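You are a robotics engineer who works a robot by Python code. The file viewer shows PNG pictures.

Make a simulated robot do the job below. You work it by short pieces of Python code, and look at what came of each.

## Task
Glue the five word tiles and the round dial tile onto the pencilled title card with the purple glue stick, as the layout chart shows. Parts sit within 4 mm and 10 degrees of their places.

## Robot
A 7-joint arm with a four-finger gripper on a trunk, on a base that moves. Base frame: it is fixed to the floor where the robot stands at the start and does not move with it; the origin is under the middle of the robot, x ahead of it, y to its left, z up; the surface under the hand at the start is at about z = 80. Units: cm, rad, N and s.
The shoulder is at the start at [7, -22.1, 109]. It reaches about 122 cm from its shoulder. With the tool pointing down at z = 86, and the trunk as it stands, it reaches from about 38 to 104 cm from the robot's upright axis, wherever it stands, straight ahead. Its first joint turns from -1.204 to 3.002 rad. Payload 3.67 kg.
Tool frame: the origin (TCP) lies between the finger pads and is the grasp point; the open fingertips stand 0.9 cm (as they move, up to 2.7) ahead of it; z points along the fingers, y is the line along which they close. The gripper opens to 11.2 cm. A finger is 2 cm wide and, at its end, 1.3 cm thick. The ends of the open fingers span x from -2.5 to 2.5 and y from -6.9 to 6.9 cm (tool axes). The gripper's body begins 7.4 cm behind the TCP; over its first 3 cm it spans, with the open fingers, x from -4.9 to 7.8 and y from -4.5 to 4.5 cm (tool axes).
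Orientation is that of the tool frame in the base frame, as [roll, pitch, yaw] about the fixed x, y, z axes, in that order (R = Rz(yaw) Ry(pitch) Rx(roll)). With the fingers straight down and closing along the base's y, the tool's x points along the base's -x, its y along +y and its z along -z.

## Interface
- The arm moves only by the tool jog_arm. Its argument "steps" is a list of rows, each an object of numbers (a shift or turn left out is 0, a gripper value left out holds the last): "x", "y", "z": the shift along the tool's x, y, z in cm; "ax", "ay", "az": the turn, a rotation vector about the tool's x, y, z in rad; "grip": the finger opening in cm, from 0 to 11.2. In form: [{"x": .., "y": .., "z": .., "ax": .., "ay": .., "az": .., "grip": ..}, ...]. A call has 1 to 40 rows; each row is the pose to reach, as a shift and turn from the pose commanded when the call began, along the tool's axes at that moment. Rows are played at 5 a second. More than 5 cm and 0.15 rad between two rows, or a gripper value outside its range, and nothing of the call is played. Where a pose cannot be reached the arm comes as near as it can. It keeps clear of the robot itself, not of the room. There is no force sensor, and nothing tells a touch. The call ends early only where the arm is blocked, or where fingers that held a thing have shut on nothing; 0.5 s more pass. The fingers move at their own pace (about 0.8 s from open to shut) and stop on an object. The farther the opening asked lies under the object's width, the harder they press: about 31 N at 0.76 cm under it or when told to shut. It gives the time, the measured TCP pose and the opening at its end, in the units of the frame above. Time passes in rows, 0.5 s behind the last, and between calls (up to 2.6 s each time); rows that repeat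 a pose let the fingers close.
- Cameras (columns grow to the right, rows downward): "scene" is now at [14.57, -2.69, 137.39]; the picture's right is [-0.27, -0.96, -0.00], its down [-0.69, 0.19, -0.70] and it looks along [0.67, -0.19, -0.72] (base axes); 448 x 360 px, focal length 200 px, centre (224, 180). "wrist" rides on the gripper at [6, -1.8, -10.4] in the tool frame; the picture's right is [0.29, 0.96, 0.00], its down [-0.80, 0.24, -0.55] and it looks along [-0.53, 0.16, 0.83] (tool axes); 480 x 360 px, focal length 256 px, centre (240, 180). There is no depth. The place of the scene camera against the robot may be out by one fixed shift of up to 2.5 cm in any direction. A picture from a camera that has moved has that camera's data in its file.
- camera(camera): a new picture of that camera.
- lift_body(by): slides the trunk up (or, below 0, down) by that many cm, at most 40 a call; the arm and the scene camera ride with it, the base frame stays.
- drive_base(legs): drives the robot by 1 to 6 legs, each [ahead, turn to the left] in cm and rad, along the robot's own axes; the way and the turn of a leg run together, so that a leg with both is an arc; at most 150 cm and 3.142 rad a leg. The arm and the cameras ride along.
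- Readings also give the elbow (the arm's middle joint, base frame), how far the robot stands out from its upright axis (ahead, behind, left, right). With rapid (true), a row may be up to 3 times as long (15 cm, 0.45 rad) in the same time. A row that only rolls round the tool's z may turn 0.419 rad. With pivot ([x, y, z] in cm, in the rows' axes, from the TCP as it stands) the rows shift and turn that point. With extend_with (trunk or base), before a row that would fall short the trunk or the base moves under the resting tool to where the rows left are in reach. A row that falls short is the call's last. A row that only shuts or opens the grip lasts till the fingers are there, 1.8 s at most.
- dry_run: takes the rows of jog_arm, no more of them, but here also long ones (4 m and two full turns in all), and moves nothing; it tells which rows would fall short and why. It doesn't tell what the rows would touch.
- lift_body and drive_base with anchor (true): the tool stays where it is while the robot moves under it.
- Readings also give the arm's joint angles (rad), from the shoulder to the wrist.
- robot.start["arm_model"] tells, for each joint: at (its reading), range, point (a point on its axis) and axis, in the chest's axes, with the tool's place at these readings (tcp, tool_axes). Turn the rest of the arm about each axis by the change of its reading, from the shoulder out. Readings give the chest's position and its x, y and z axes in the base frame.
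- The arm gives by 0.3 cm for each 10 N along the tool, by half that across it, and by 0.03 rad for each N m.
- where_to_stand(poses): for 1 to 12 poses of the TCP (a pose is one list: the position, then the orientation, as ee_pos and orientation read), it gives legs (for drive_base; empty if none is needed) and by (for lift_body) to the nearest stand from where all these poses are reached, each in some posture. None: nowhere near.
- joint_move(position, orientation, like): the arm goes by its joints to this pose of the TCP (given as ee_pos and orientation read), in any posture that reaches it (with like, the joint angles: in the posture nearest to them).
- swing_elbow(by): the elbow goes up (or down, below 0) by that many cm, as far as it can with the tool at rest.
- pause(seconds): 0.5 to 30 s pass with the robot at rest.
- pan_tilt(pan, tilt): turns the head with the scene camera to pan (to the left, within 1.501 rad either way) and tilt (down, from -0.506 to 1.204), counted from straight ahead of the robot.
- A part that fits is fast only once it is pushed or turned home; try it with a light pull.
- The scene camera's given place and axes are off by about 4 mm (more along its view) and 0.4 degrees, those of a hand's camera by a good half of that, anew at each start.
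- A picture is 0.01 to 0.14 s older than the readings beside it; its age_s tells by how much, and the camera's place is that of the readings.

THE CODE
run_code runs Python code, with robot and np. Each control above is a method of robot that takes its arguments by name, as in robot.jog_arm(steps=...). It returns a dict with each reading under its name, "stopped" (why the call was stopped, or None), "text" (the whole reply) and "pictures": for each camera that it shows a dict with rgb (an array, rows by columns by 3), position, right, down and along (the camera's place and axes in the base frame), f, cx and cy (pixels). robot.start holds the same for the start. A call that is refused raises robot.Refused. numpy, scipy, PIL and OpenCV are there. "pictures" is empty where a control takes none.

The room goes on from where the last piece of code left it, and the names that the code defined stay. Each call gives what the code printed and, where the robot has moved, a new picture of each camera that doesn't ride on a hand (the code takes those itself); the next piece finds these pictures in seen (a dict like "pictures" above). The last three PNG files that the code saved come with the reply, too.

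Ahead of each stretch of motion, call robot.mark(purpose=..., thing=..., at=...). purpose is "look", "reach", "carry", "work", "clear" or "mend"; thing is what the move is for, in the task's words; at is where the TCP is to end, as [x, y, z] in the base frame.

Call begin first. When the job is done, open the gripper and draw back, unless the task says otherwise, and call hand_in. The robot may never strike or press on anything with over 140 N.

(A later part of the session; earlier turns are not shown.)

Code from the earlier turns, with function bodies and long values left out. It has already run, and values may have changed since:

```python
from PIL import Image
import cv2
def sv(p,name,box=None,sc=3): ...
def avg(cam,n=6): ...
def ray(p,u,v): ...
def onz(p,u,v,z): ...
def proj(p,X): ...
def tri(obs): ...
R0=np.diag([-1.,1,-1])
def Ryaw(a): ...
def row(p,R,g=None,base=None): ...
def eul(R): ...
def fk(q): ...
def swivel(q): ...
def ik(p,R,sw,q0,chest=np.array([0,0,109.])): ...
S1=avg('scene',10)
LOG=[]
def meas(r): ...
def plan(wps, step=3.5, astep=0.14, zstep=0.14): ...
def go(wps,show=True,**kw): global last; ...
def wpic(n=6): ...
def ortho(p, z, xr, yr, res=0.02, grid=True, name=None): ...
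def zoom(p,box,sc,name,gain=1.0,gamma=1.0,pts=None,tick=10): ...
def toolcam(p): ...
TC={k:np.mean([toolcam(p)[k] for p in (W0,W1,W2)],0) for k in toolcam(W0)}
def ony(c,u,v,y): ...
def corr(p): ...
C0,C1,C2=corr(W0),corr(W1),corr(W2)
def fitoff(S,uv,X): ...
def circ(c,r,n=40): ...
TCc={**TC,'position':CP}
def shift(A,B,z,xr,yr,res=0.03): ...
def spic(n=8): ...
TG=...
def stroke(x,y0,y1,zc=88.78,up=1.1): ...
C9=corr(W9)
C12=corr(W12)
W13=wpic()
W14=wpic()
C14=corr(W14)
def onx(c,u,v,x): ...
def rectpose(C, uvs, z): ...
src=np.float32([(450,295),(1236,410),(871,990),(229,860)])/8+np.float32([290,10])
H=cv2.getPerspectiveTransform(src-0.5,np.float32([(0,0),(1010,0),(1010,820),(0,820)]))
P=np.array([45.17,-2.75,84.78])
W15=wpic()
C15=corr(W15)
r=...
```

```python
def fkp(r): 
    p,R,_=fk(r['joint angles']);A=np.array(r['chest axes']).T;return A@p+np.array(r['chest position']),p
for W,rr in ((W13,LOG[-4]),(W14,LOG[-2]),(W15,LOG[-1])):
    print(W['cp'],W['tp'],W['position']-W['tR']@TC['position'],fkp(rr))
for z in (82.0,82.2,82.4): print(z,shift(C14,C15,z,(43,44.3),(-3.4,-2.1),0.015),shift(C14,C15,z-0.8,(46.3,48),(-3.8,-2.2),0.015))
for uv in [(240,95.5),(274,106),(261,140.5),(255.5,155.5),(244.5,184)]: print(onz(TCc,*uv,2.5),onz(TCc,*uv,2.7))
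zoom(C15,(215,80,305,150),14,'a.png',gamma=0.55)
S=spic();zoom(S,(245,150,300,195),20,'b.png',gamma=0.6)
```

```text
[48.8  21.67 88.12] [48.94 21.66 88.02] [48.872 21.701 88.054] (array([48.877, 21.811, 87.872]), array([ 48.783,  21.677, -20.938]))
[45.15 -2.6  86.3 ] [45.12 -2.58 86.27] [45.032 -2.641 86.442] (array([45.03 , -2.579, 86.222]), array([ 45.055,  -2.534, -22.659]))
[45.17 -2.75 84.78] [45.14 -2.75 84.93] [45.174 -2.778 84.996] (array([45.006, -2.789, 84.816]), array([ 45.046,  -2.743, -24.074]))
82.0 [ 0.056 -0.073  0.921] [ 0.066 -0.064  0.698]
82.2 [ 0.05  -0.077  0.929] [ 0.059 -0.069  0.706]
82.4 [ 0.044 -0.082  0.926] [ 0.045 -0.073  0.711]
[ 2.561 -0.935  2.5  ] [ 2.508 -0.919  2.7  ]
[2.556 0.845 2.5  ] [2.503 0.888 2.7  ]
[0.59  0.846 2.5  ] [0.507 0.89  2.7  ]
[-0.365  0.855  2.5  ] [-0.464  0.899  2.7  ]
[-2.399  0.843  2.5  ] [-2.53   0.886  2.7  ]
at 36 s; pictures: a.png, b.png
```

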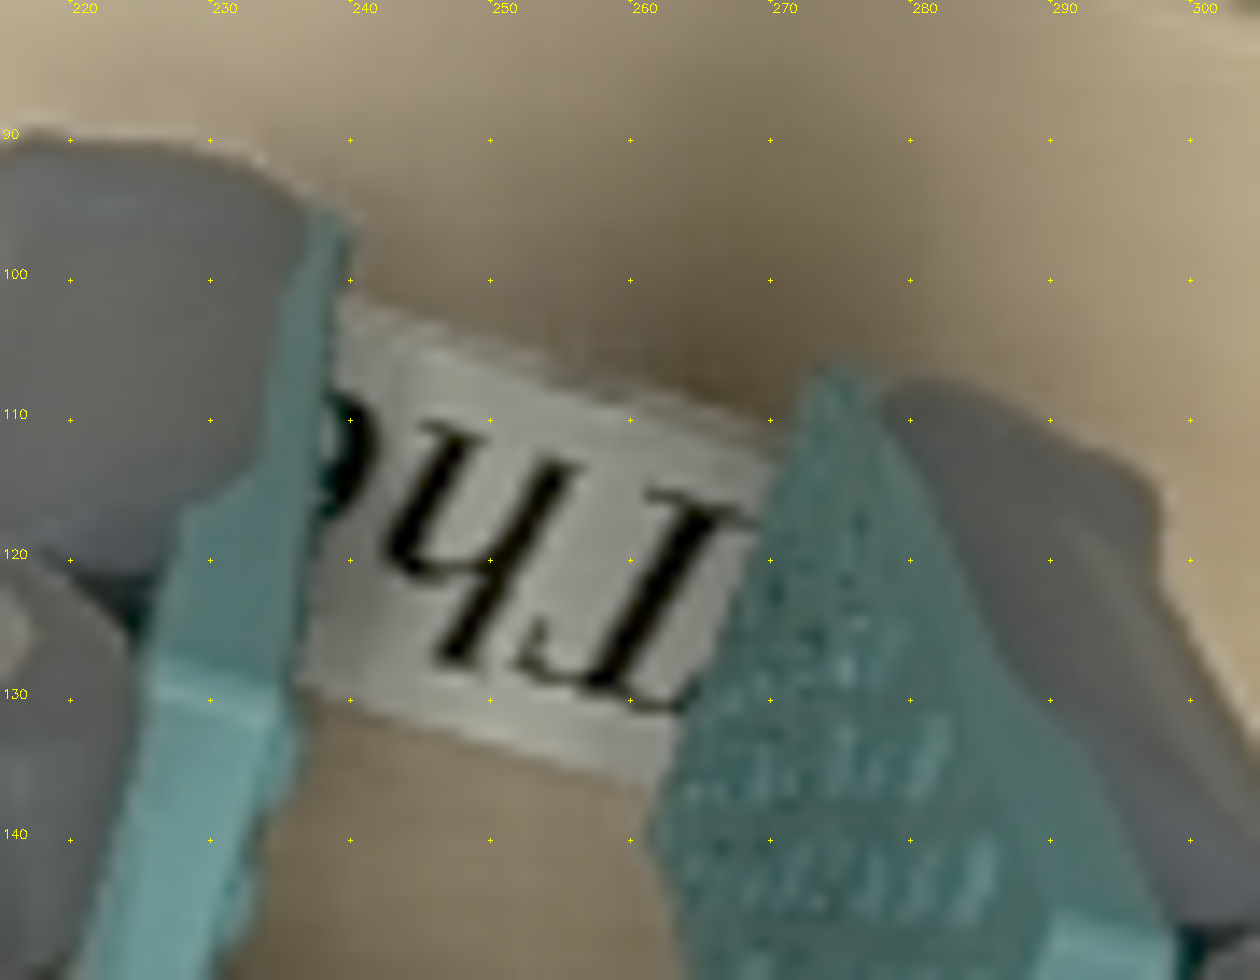

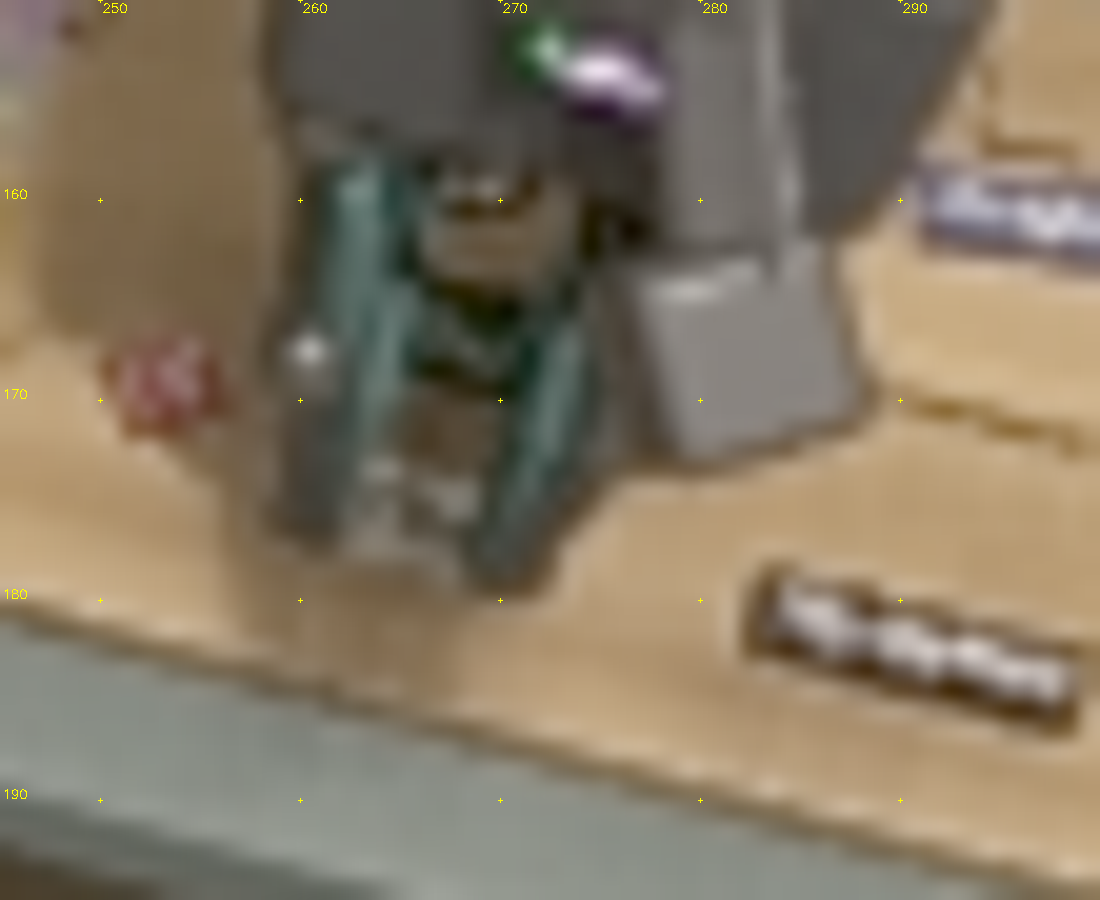

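```python
robot.mark(purpose='mend',thing='word tile The',at=[45.17,-2.78,84.4])
P0=P.copy();P=np.array([45.17,-2.78,84.4])
r=go([(P0,R0,3.2),(P,R0,3.2),(P,R0,3.2),(P,R0,1.7)])
W15=wpic();C15=corr(W15);zoom(C15,(205,70,305,160),10,'a.png',gamma=0.6);print(C15['tp'],fkp(r))
if r['grip_width']>1.95:
    robot.mark(purpose='carry',thing='word tile The',at=[50.93,10.56,84.1])
    r=go([(P+[0,0,0.8],R0,1.7),(P+[0.6,1.4,1.9],R0,1.7),((50.93,10.56,85.4),R0,1.7,2.8),((50.93,10.56,84.7),R0,1.7)])
    W16=wpic();C16=corr(W16);zoom(C16,(150,10,350,190),6,'b.png',gamma=0.7)
```

```text
t 37.4 rows 4 pos [45.13 -3.01 84.43] err [-0.04 -0.23  0.03] rot err [ 0.003  0.003 -0.001] grip 2.39 q [2.417, 0.216, 0.668, 2.407, -1.244, -0.599, 1.616] chest z 108.93
[45.104 -2.874 84.452] (array([45.122, -2.874, 84.328]), array([ 45.144,  -2.818, -24.597]))
t 39.3 rows 8 pos [50.89 10.65 84.55] err [-0.04  0.09 -0.15] rot err [ 0.005  0.001 -0.001] grip 2.39 q [2.302, 0.054, 0.838, 2.133, -1.07, -0.712, 1.555] chest z 108.83
at 39 s; pictures: scene, a.png, b.png
```

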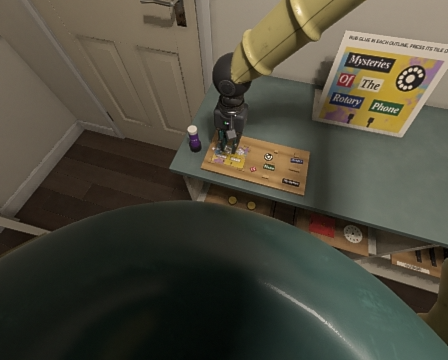

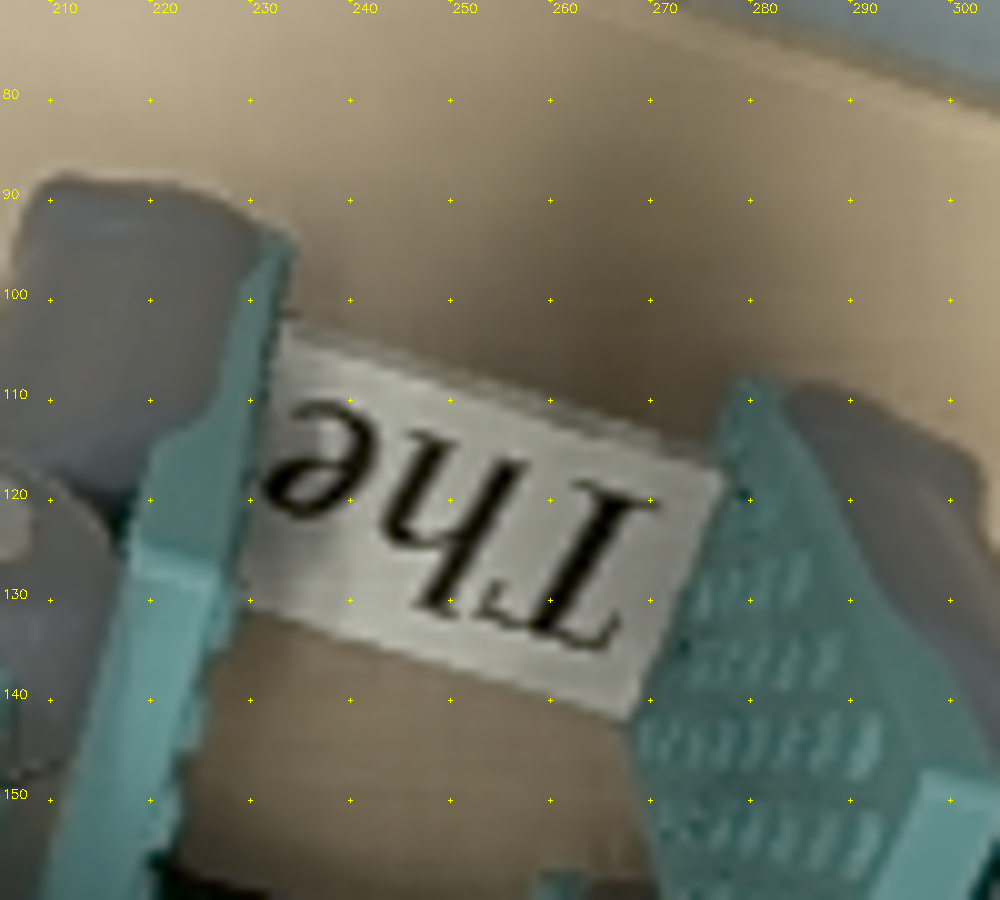

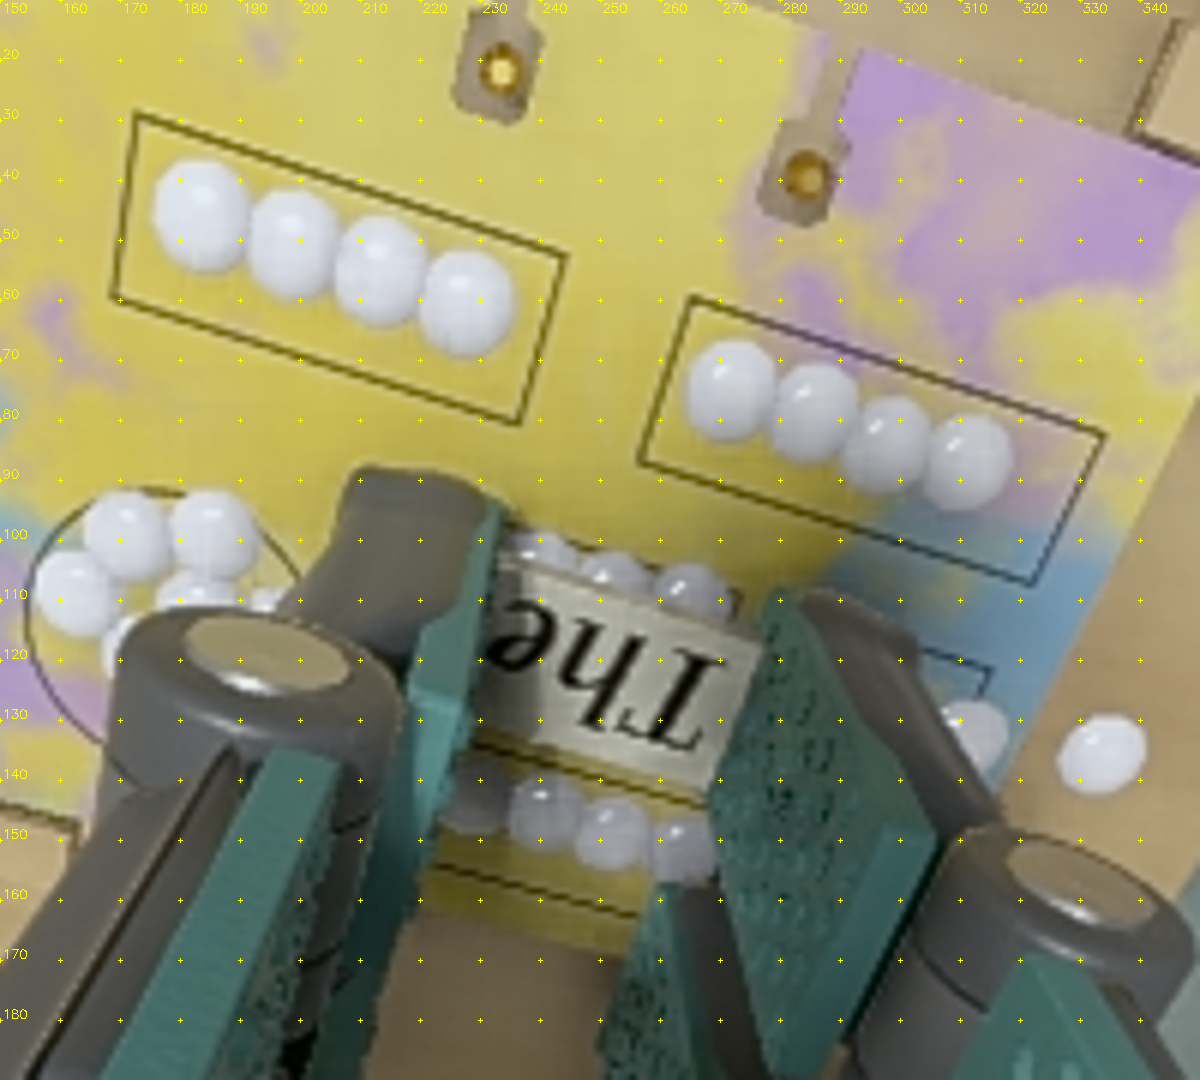

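```python
ZC=81.35
print(ony(TCc,277.3,117.7,1.2),ony(TCc,267.7,141.8,1.2))
C=C16
ph=rectpose(C,[(236.3,80.7),(168.7,59.3),(172.7,29),(244.3,52.8)],ZC);ro=rectpose(C,[(322,107.5),(256.5,87),(265.2,59.5),(334,82.5)],ZC);print(ph,ro)
off=(ph[0][:2]-TG['Phone']+ro[0][:2]-TG['Rotary'])/2;print('off',off)
for dz in (2.3,2.45): print(rectpose(C,[(267.7,141.8),(225,130.2),(232,104.3),(277.3,117.7)],C['tp'][2]-dz))
print(np.array(TG['The'])+off,C['tp'],C['cp'])
```

```text
[2.068 1.2   2.402] [0.657 1.2   2.418]
(array([47.219,  7.654, 81.35 ]), np.float64(-0.1), np.float64(3.41), np.float64(1.32)) (array([47.218, 12.278, 81.35 ]), np.float64(-0.0), np.float64(3.7), np.float64(1.34))
off [-0.031 -0.049]
(array([49.493, 10.6  , 82.362]), np.float64(0.2), np.float64(2.37), np.float64(1.4))
(array([49.547, 10.623, 82.212]), np.float64(0.2), np.float64(2.4), np.float64(1.42))
[49.399 10.511] [50.892 10.596 84.662] [50.93 10.56 84.7 ]
at 39 s; pictures: none, as the robot has not moved
```

```python
P=np.array([50.84,10.48,83.8])
r=go([(P+[0,0,0.35],R0,1.7),(P,R0,1.7)])
W17=wpic();C17=corr(W17);zoom(C17,(150,10,350,190),6,'b.png',gamma=0.7);print(C17['tp'],fkp(r),fkp(LOG[-2]))
```

```text
t 40.1 rows 2 pos [50.9  10.48 84.02] err [0.06 0.   0.22] rot err [ 0.003  0.001 -0.001] grip 2.39 q [2.299, 0.045, 0.826, 2.135, -1.077, -0.698, 1.564] chest z 108.84
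[50.896 10.531 84.026] (array([50.777, 10.493, 83.919]), array([ 50.836,  10.513, -24.928])) (array([50.859, 10.64 , 84.576]), array([ 50.893,  10.678, -24.247]))
at 40 s; pictures: scene, b.png
```

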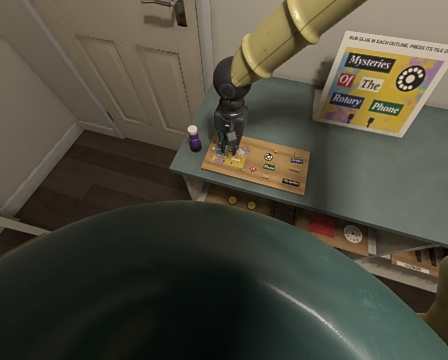

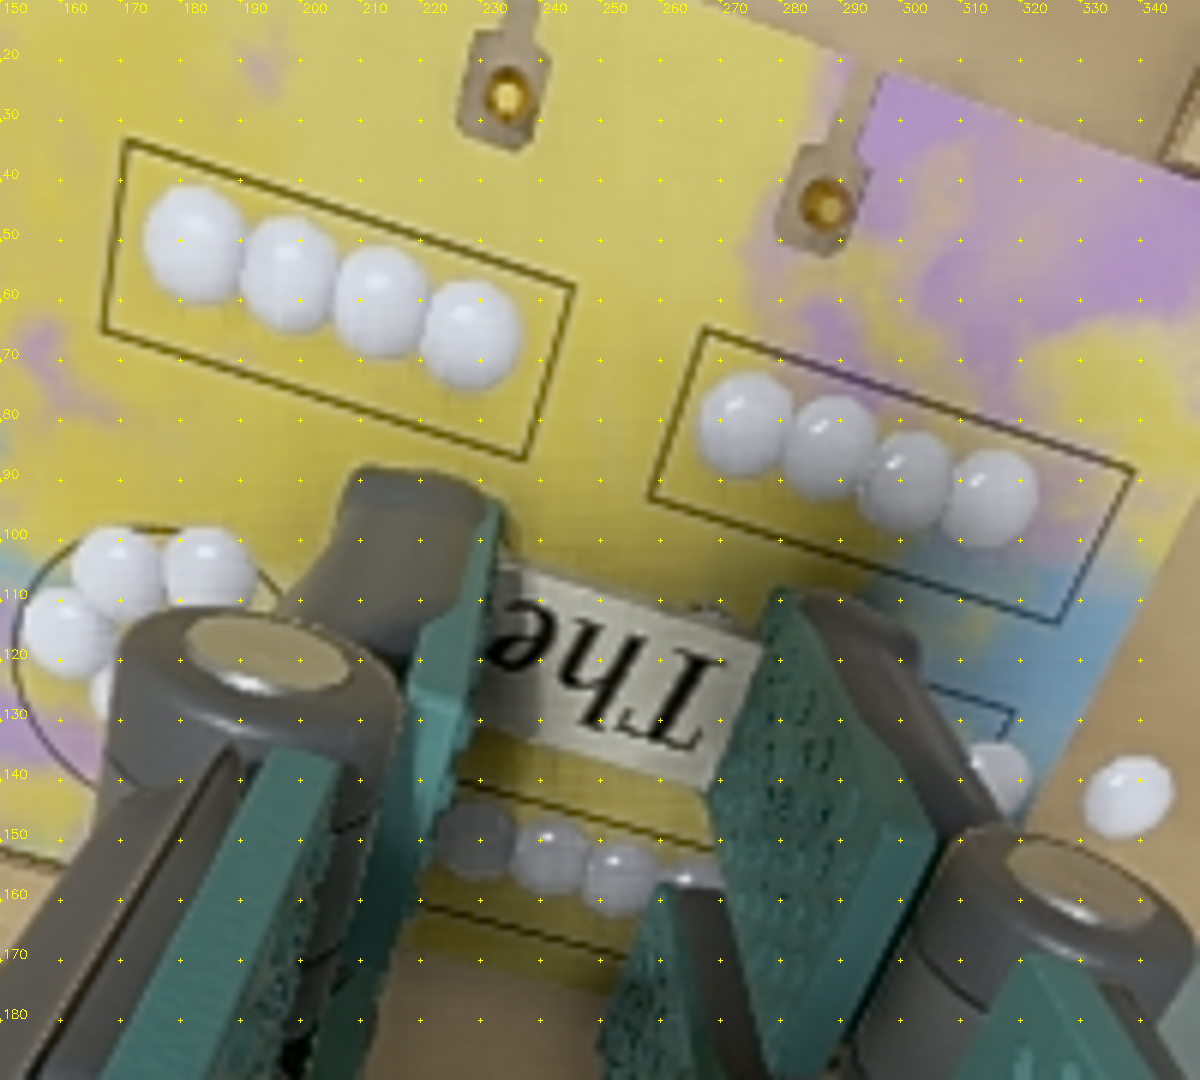

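```python
robot.mark(purpose='work',thing='word tile The',at=[50.9,10.48,84.3])
def Z(P,z): return np.array([P[0],P[1],z])
r=go([(Z(P,83.95),R0,3.0),(Z(P,84.05),R0,3.0),(Z(P,85.0),R0,3.0),(Z(P,85.0),R0,3.0),(Z(P,85.0),R0,0.7),(Z(P,84.4),R0,0.7)]+[(Z(P,83.9),R0,0.7)]*5)
W18=wpic();C18=corr(W18);zoom(C18,(150,10,350,190),6,'b.png',gamma=0.7);print(C18['tp'],fkp(r))
```

```text
t 42.8 rows 11 pos [50.83 10.46 84.25] err [-0.01 -0.02  0.35] rot err [ 0.003  0.003 -0.001] grip 0.64 q [2.299, 0.049, 0.831, 2.133, -1.075, -0.703, 1.56] chest z 109.06
[50.824 10.491 84.284] (array([50.883, 10.514, 84.404]), array([ 50.916,  10.626, -24.674]))
at 43 s; pictures: scene, b.png
```

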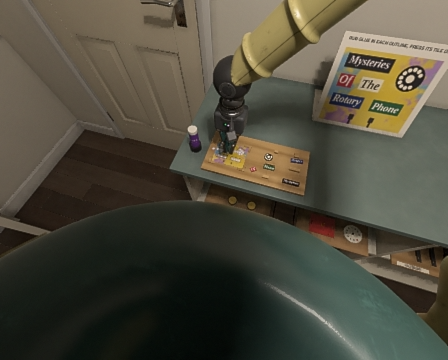

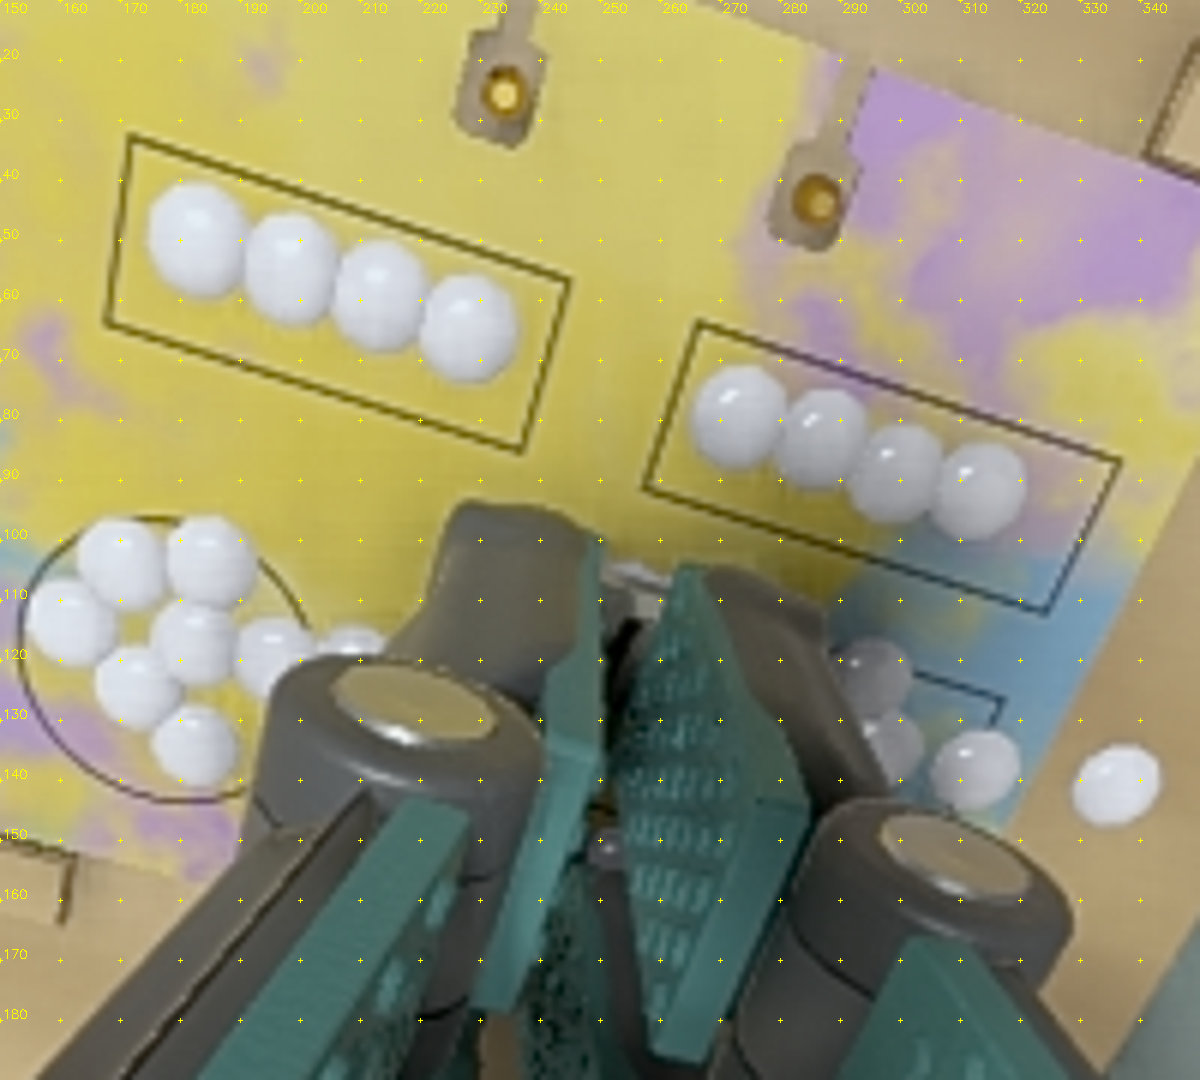

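```python
r=go([(Z(P,83.82),R0,None)]*4,show=False)
robot.mark(purpose='reach',thing='word tile Phone',at=[45.45,-3.18,83.85])
r=go([(Z(P,85.0),R0,None),((50.2,8.8,86.2),R0,4.0),((45.45,-3.18,85.9),R0,4.0),((45.45,-3.18,85.1),R0,4.0)])
W19=wpic();C19=corr(W19);zoom(C19,(0,0,480,270),3,'a.png',gamma=0.7,tick=40);zoom(C19,(170,70,320,210),8,'b.png',gamma=0.6);print(C19['tp'])
```

```text
t 45.7 rows 7 pos [45.4  -3.21 85.02] err [-0.05 -0.03 -0.08] rot err [ 0.002  0.001 -0.001] grip 4.04 q [2.426, 0.23, 0.672, 2.407, -1.23, -0.616, 1.597] chest z 108.99
[45.386 -3.224 85.021]
at 46 s; pictures: scene, a.png, b.png
```

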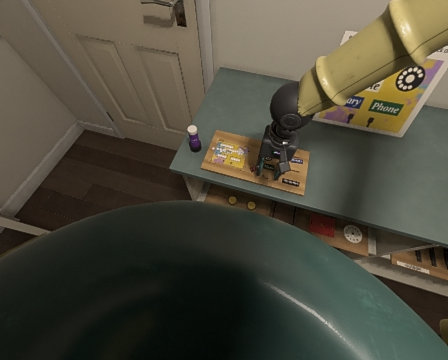

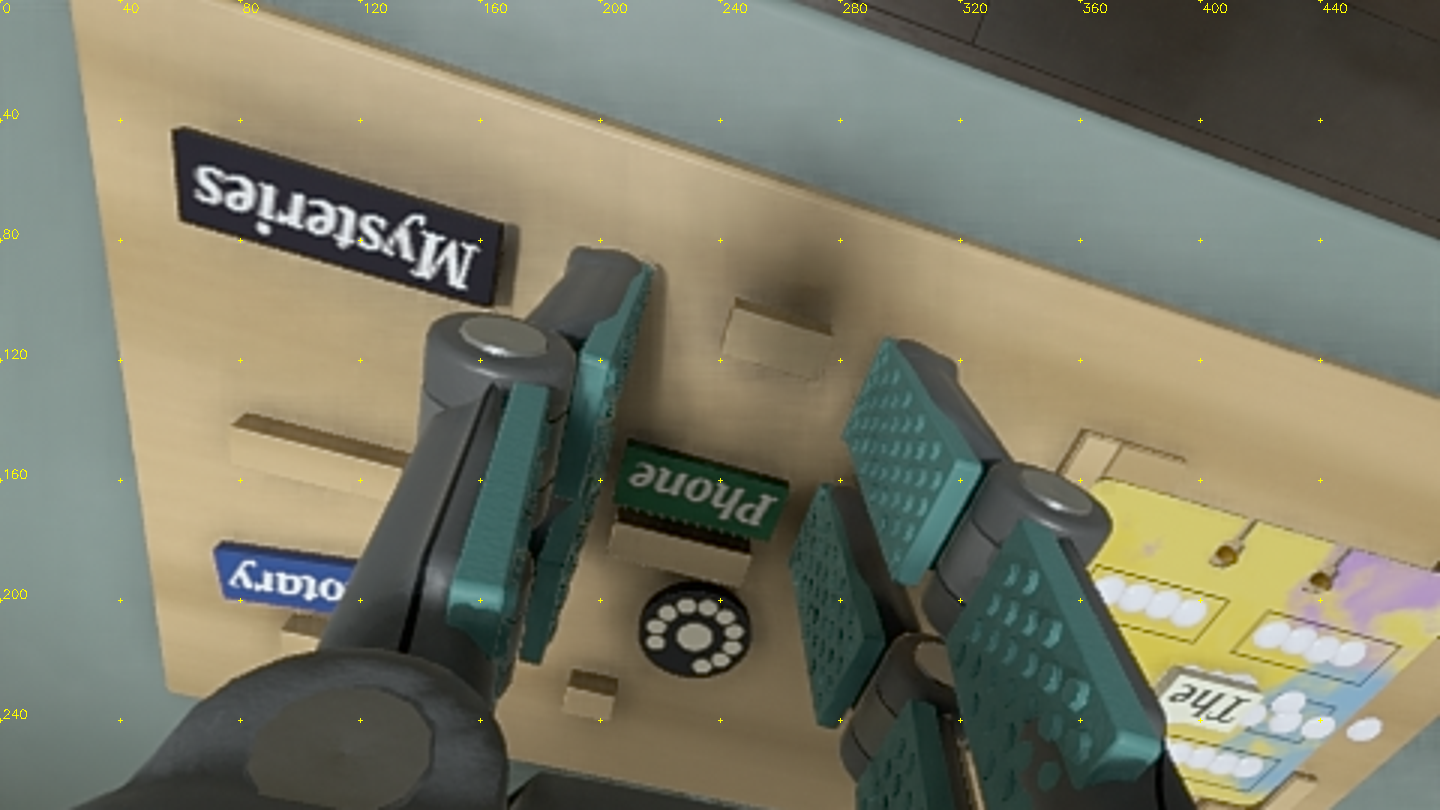

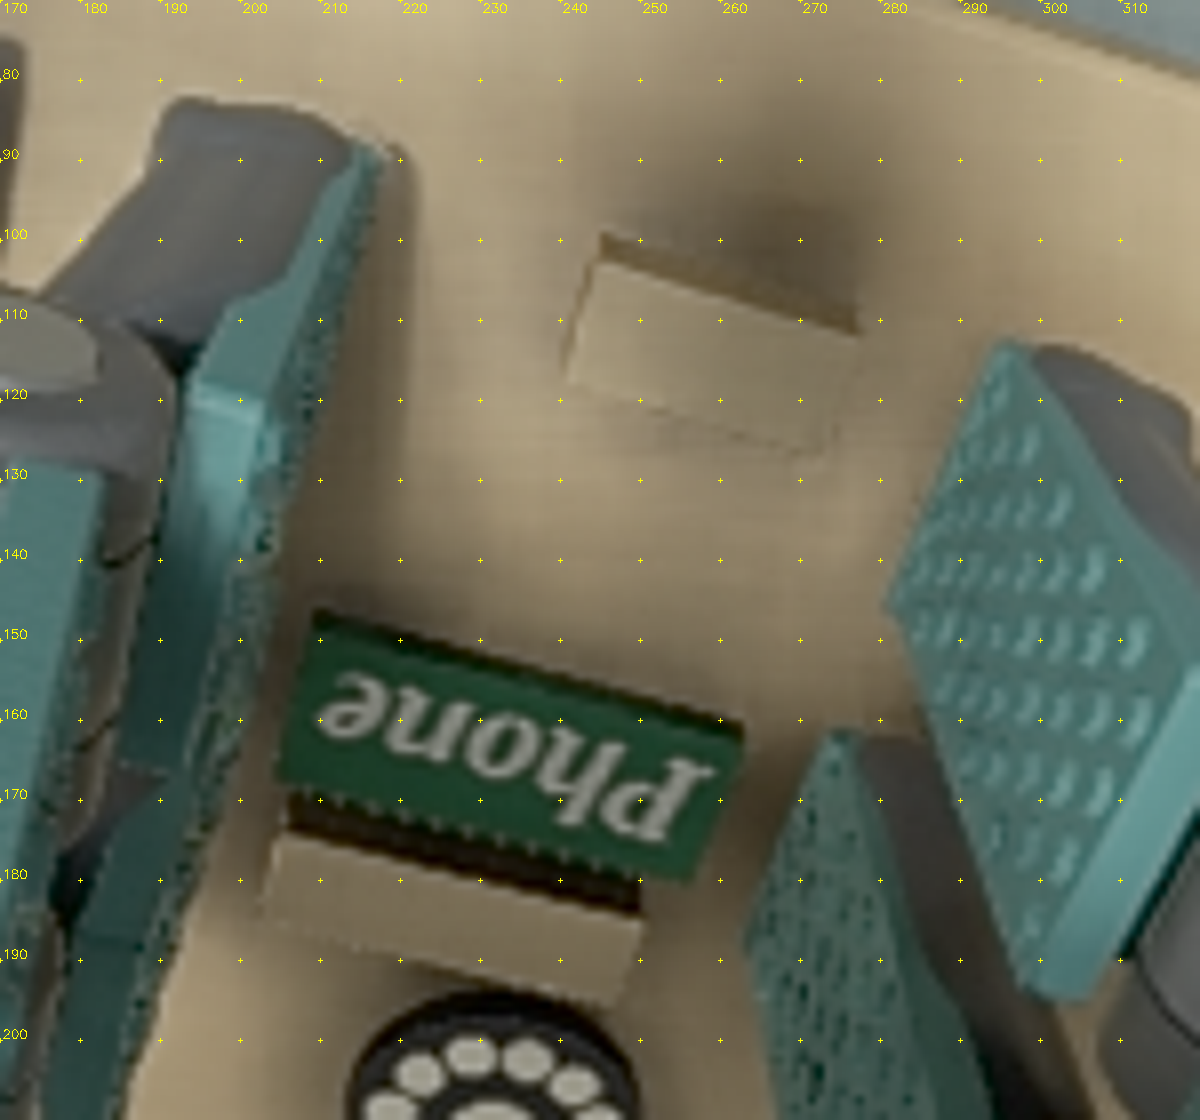

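```python
ZC=81.3
c=rectpose(C19,[(256.5,180.7),(204.5,167.7),(209,148.2),(263,162.5)],81.5);print(c)
d=c[0][:2]-C19['tp'][:2];print('rel',d)
P=np.array([45.45+d[0]-1.78,-3.18+d[1],83.75]);print(P)
assert abs(d[1])<0.2
r=go([(Z(P,84.25),R0,4.0),(P,R0,4.0),(P,R0,4.0),(P,R0,2.8)])
W20=wpic();C20=corr(W20);zoom(C20,(170,70,320,210),8,'a.png',gamma=0.6);print(C20['tp'])
```

```text
(array([47.282, -3.228, 81.5  ]), np.float64(0.3), np.float64(3.42), np.float64(1.4))
rel [ 1.896 -0.004]
[45.566 -3.184 83.75 ]
t 47.0 rows 4 pos [45.54 -2.94 84.05] err [-0.026  0.244  0.3  ] rot err [0.002 0.001 0.001] grip 3.49 q [2.412, 0.211, 0.654, 2.402, -1.257, -0.59, 1.614] chest z 109.0
[45.534 -3.015 83.996]
at 47 s; pictures: scene, a.png
```

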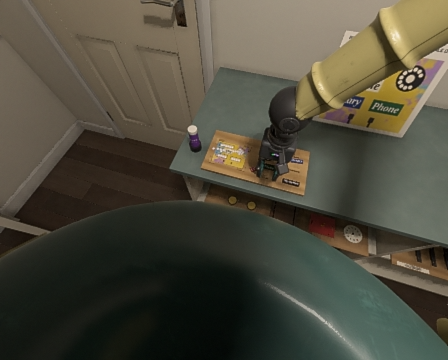

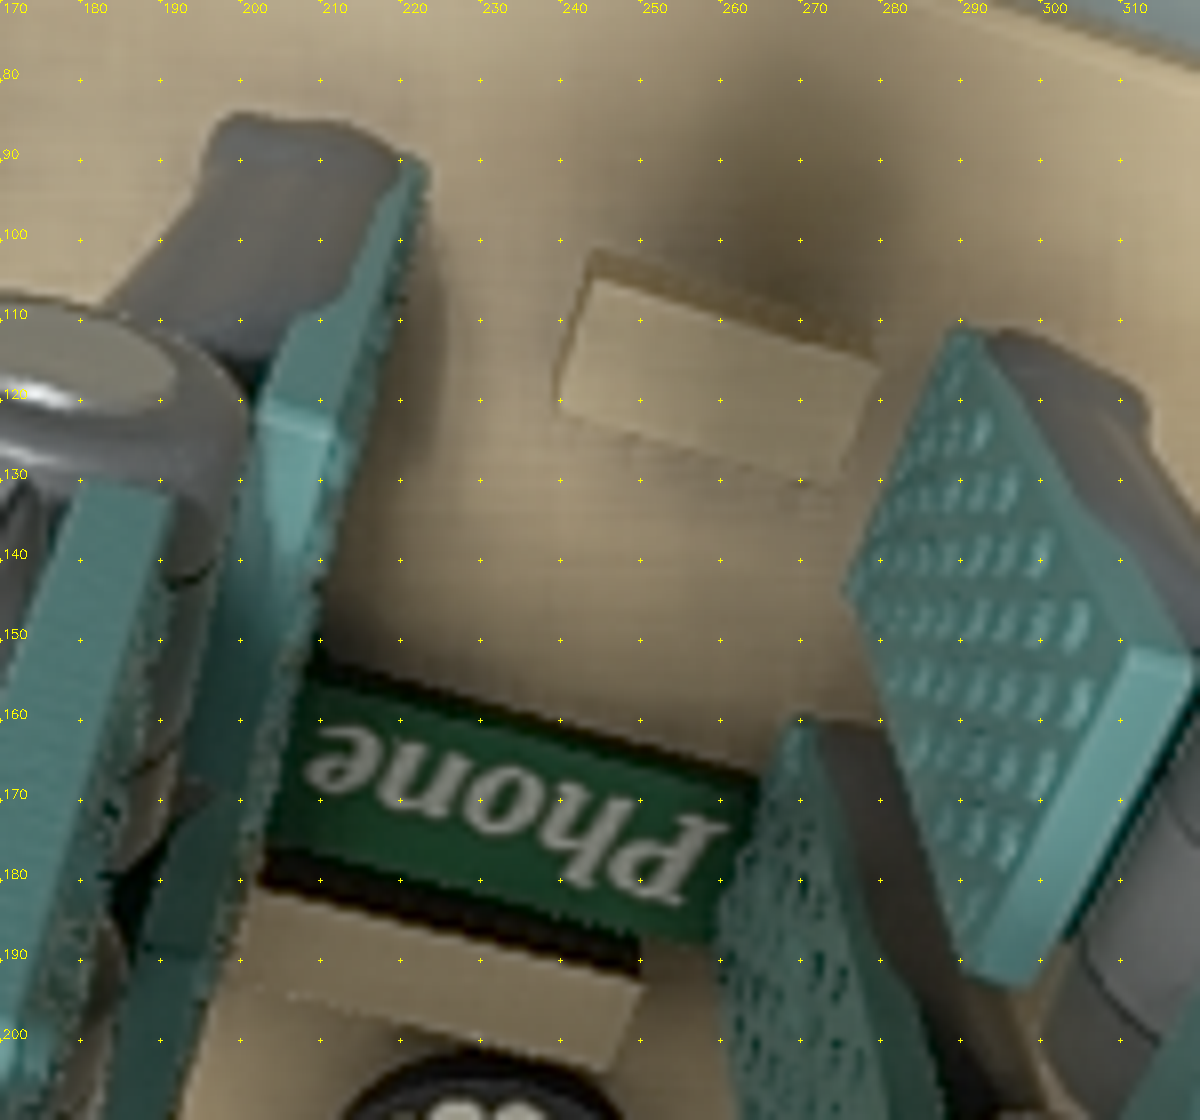

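```python
robot.mark(purpose='carry',thing='word tile Phone',at=[45.5,7.65,84.2])
r=go([(Z(P,84.5),R0,2.8),(Z(P,85.3),R0,2.8),((45.55,-1.8,85.7),R0,2.8),((45.5,7.62,85.4),R0,2.8,2.4),((45.5,7.62,84.8),R0,2.8)])
W21=wpic();C21=corr(W21);zoom(C21,(0,0,480,270),3,'a.png',gamma=0.7,tick=40);zoom(C21,(180,100,350,230),7,'b.png',gamma=0.6);print(C21['tp'])
```

```text
t 49.0 rows 8 pos [45.52  7.52 84.86] err [ 0.02 -0.1   0.06] rot err [0.004 0.001 0.001] grip 3.49 q [2.368, 0.059, 0.824, 2.276, -1.129, -0.642, 1.669] chest z 108.95
[45.551  7.547 84.833]
at 49 s; pictures: scene, a.png, b.png
```

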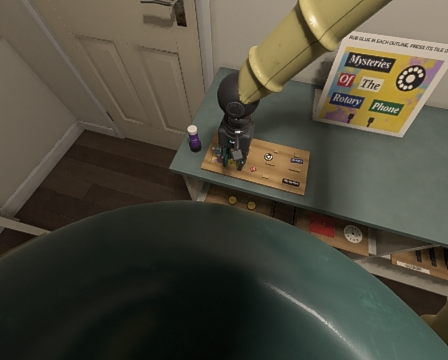

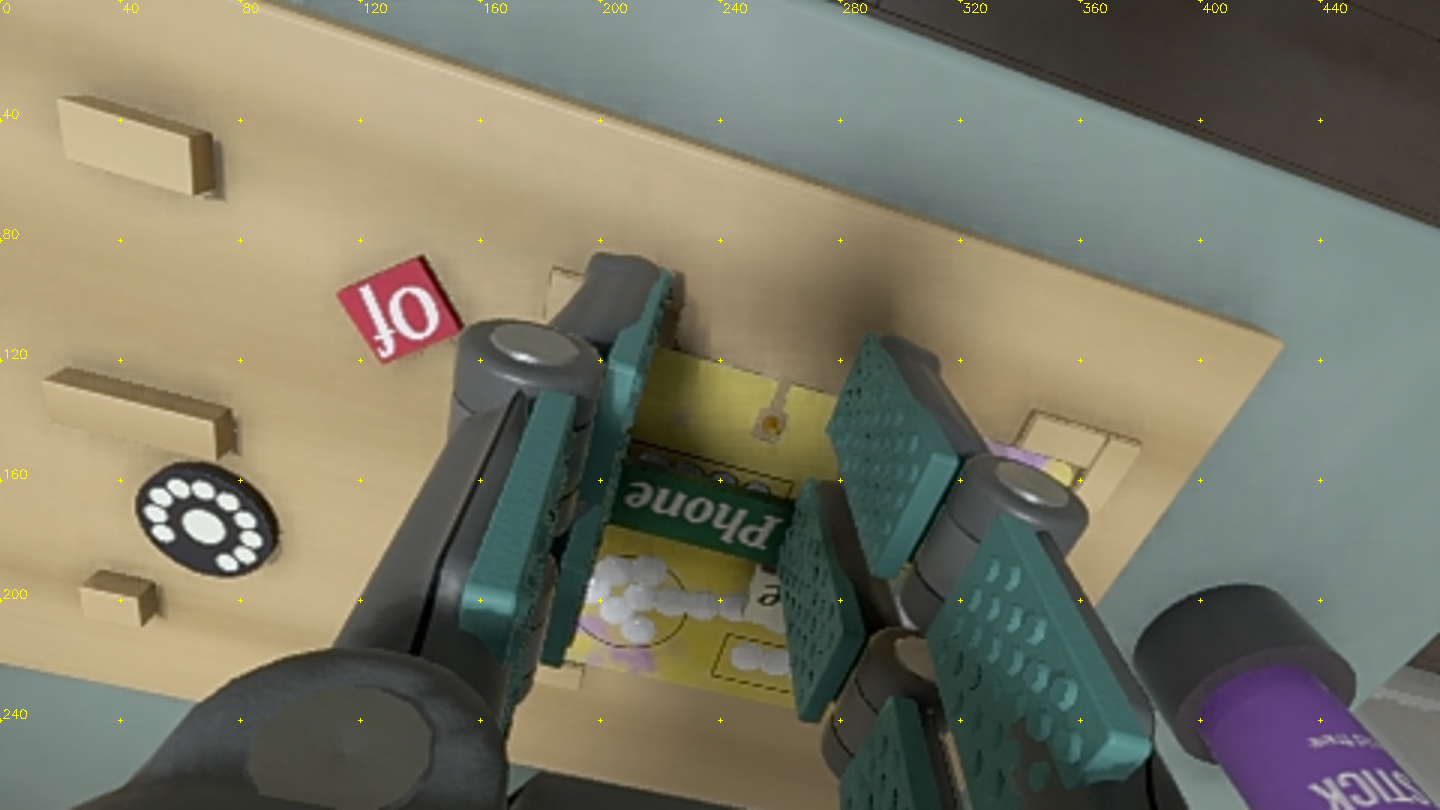

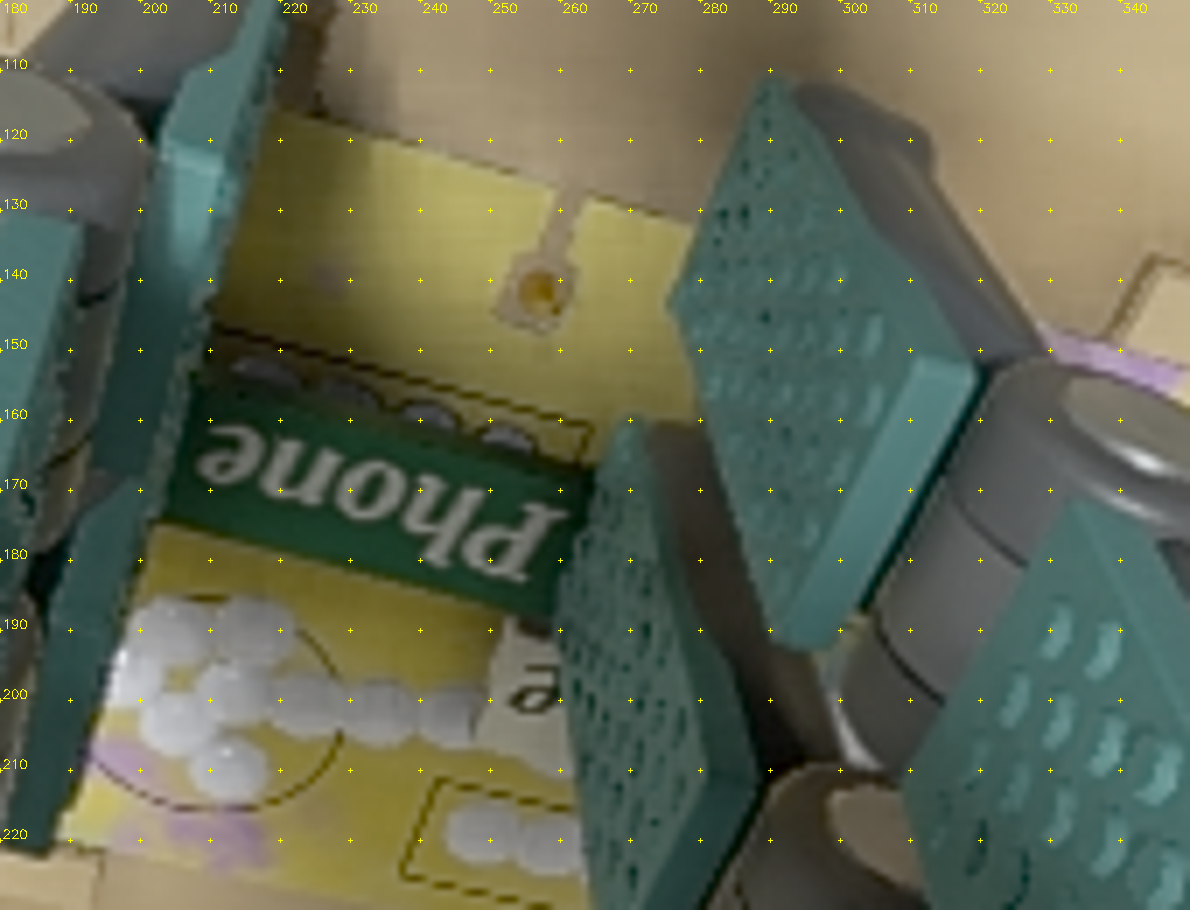

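```python
C=C21
t=rectpose(C,[(258.7,188.3),(201.3,174.3),(206,154.8),(266,169.3)],C['tp'][2]-2.41);print(t)
o=onz(C,264.7,160.7,ZC)[:2]+[0.67,-1.72];print(o,onz(C,242.8,211,ZC),onz(C,237.5,224.7,ZC))
d=o-t[0][:2];print(d);assert np.abs(d).max()<0.35
P=np.array([45.5+d[0],7.62+d[1],84.12])
r=go([(Z(P,84.4),R0,2.8),(P,R0,2.8),(P,R0,2.8),(P,R0,4.0),(Z(P,85.1),R0,4.0)])
W22=wpic();C22=corr(W22);zoom(C22,(180,100,350,230),7,'b.png',gamma=0.6);print(C22['tp'])
```

```text
(array([47.268,  7.511, 82.423]), np.float64(0.7), np.float64(3.53), np.float64(1.37))
[47.275  7.576] [50.856  9.194 81.3  ] [52.217  9.208 81.3  ]
[0.007 0.065]
t 50.6 rows 5 pos [45.35  7.6  85.07] err [-0.157 -0.085 -0.03 ] rot err [-0.001  0.003  0.001] grip 3.98 q [2.375, 0.059, 0.826, 2.276, -1.115, -0.646, 1.66] chest z 108.94
[45.349  7.62  85.098]
at 51 s; pictures: scene, b.png
```

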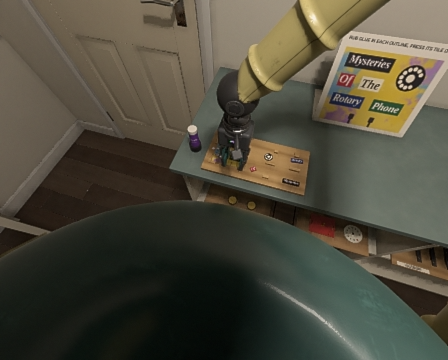

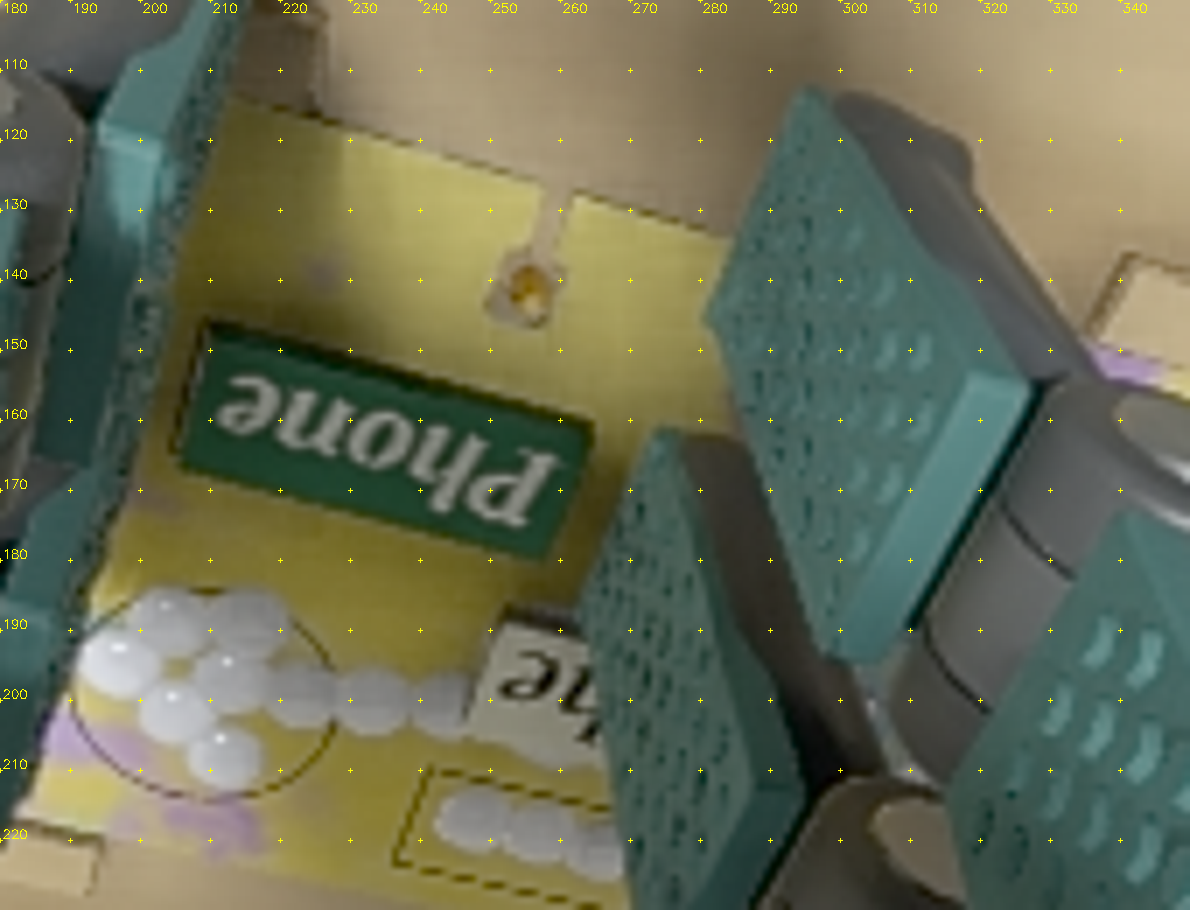

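```python
def press(P,R,g=0.6,n=8,z0=85.1):
    return [(Z(P,z0-0.1),R,g),(Z(P,z0-0.2),R,g),(Z(P,84.45),R,g)]+[(Z(P,83.85),R,g)]*n
robot.mark(purpose='work',thing='word tile Phone',at=[45.6,7.8,84.3])
P=np.array([45.6,7.8,0])
r=go(press(P,R0))
robot.mark(purpose='reach',thing='word tile Rotary',at=[53.5,-10.8,83.9])
Ra=Ryaw(np.radians(6.3))
r=go([(Z(P,85.0),R0,None),((46.5,6,86.2),R0,4.4),((53.5,-10.8,85.9),Ra,4.4),((53.5,-10.8,85.1),Ra,4.4)])
W23=wpic();C23=corr(W23);zoom(C23,(0,0,480,270),3,'a.png',gamma=0.7,tick=40);zoom(C23,(180,50,330,190),8,'b.png',gamma=0.6);print(C23['tp'])
```

```text
t 52.8 rows 11 pos [45.47  7.8  84.41] err [-0.13  0.    0.56] rot err [-0.002 -0.006 -0.001] grip 0.66 q [2.363, 0.045, 0.817, 2.272, -1.141, -0.634, 1.681] chest z 108.97
t 55.1 rows 9 pos [ 53.58 -10.87  85.13] err [ 0.08 -0.07  0.03] rot err [-0.001  0.004  0.004] grip 4.44 q [2.381, 0.445, 0.593, 2.293, -1.227, -0.754, 1.215] chest z 108.97
[ 53.487 -10.854  85.175]
at 55 s; pictures: scene, a.png, b.png
```

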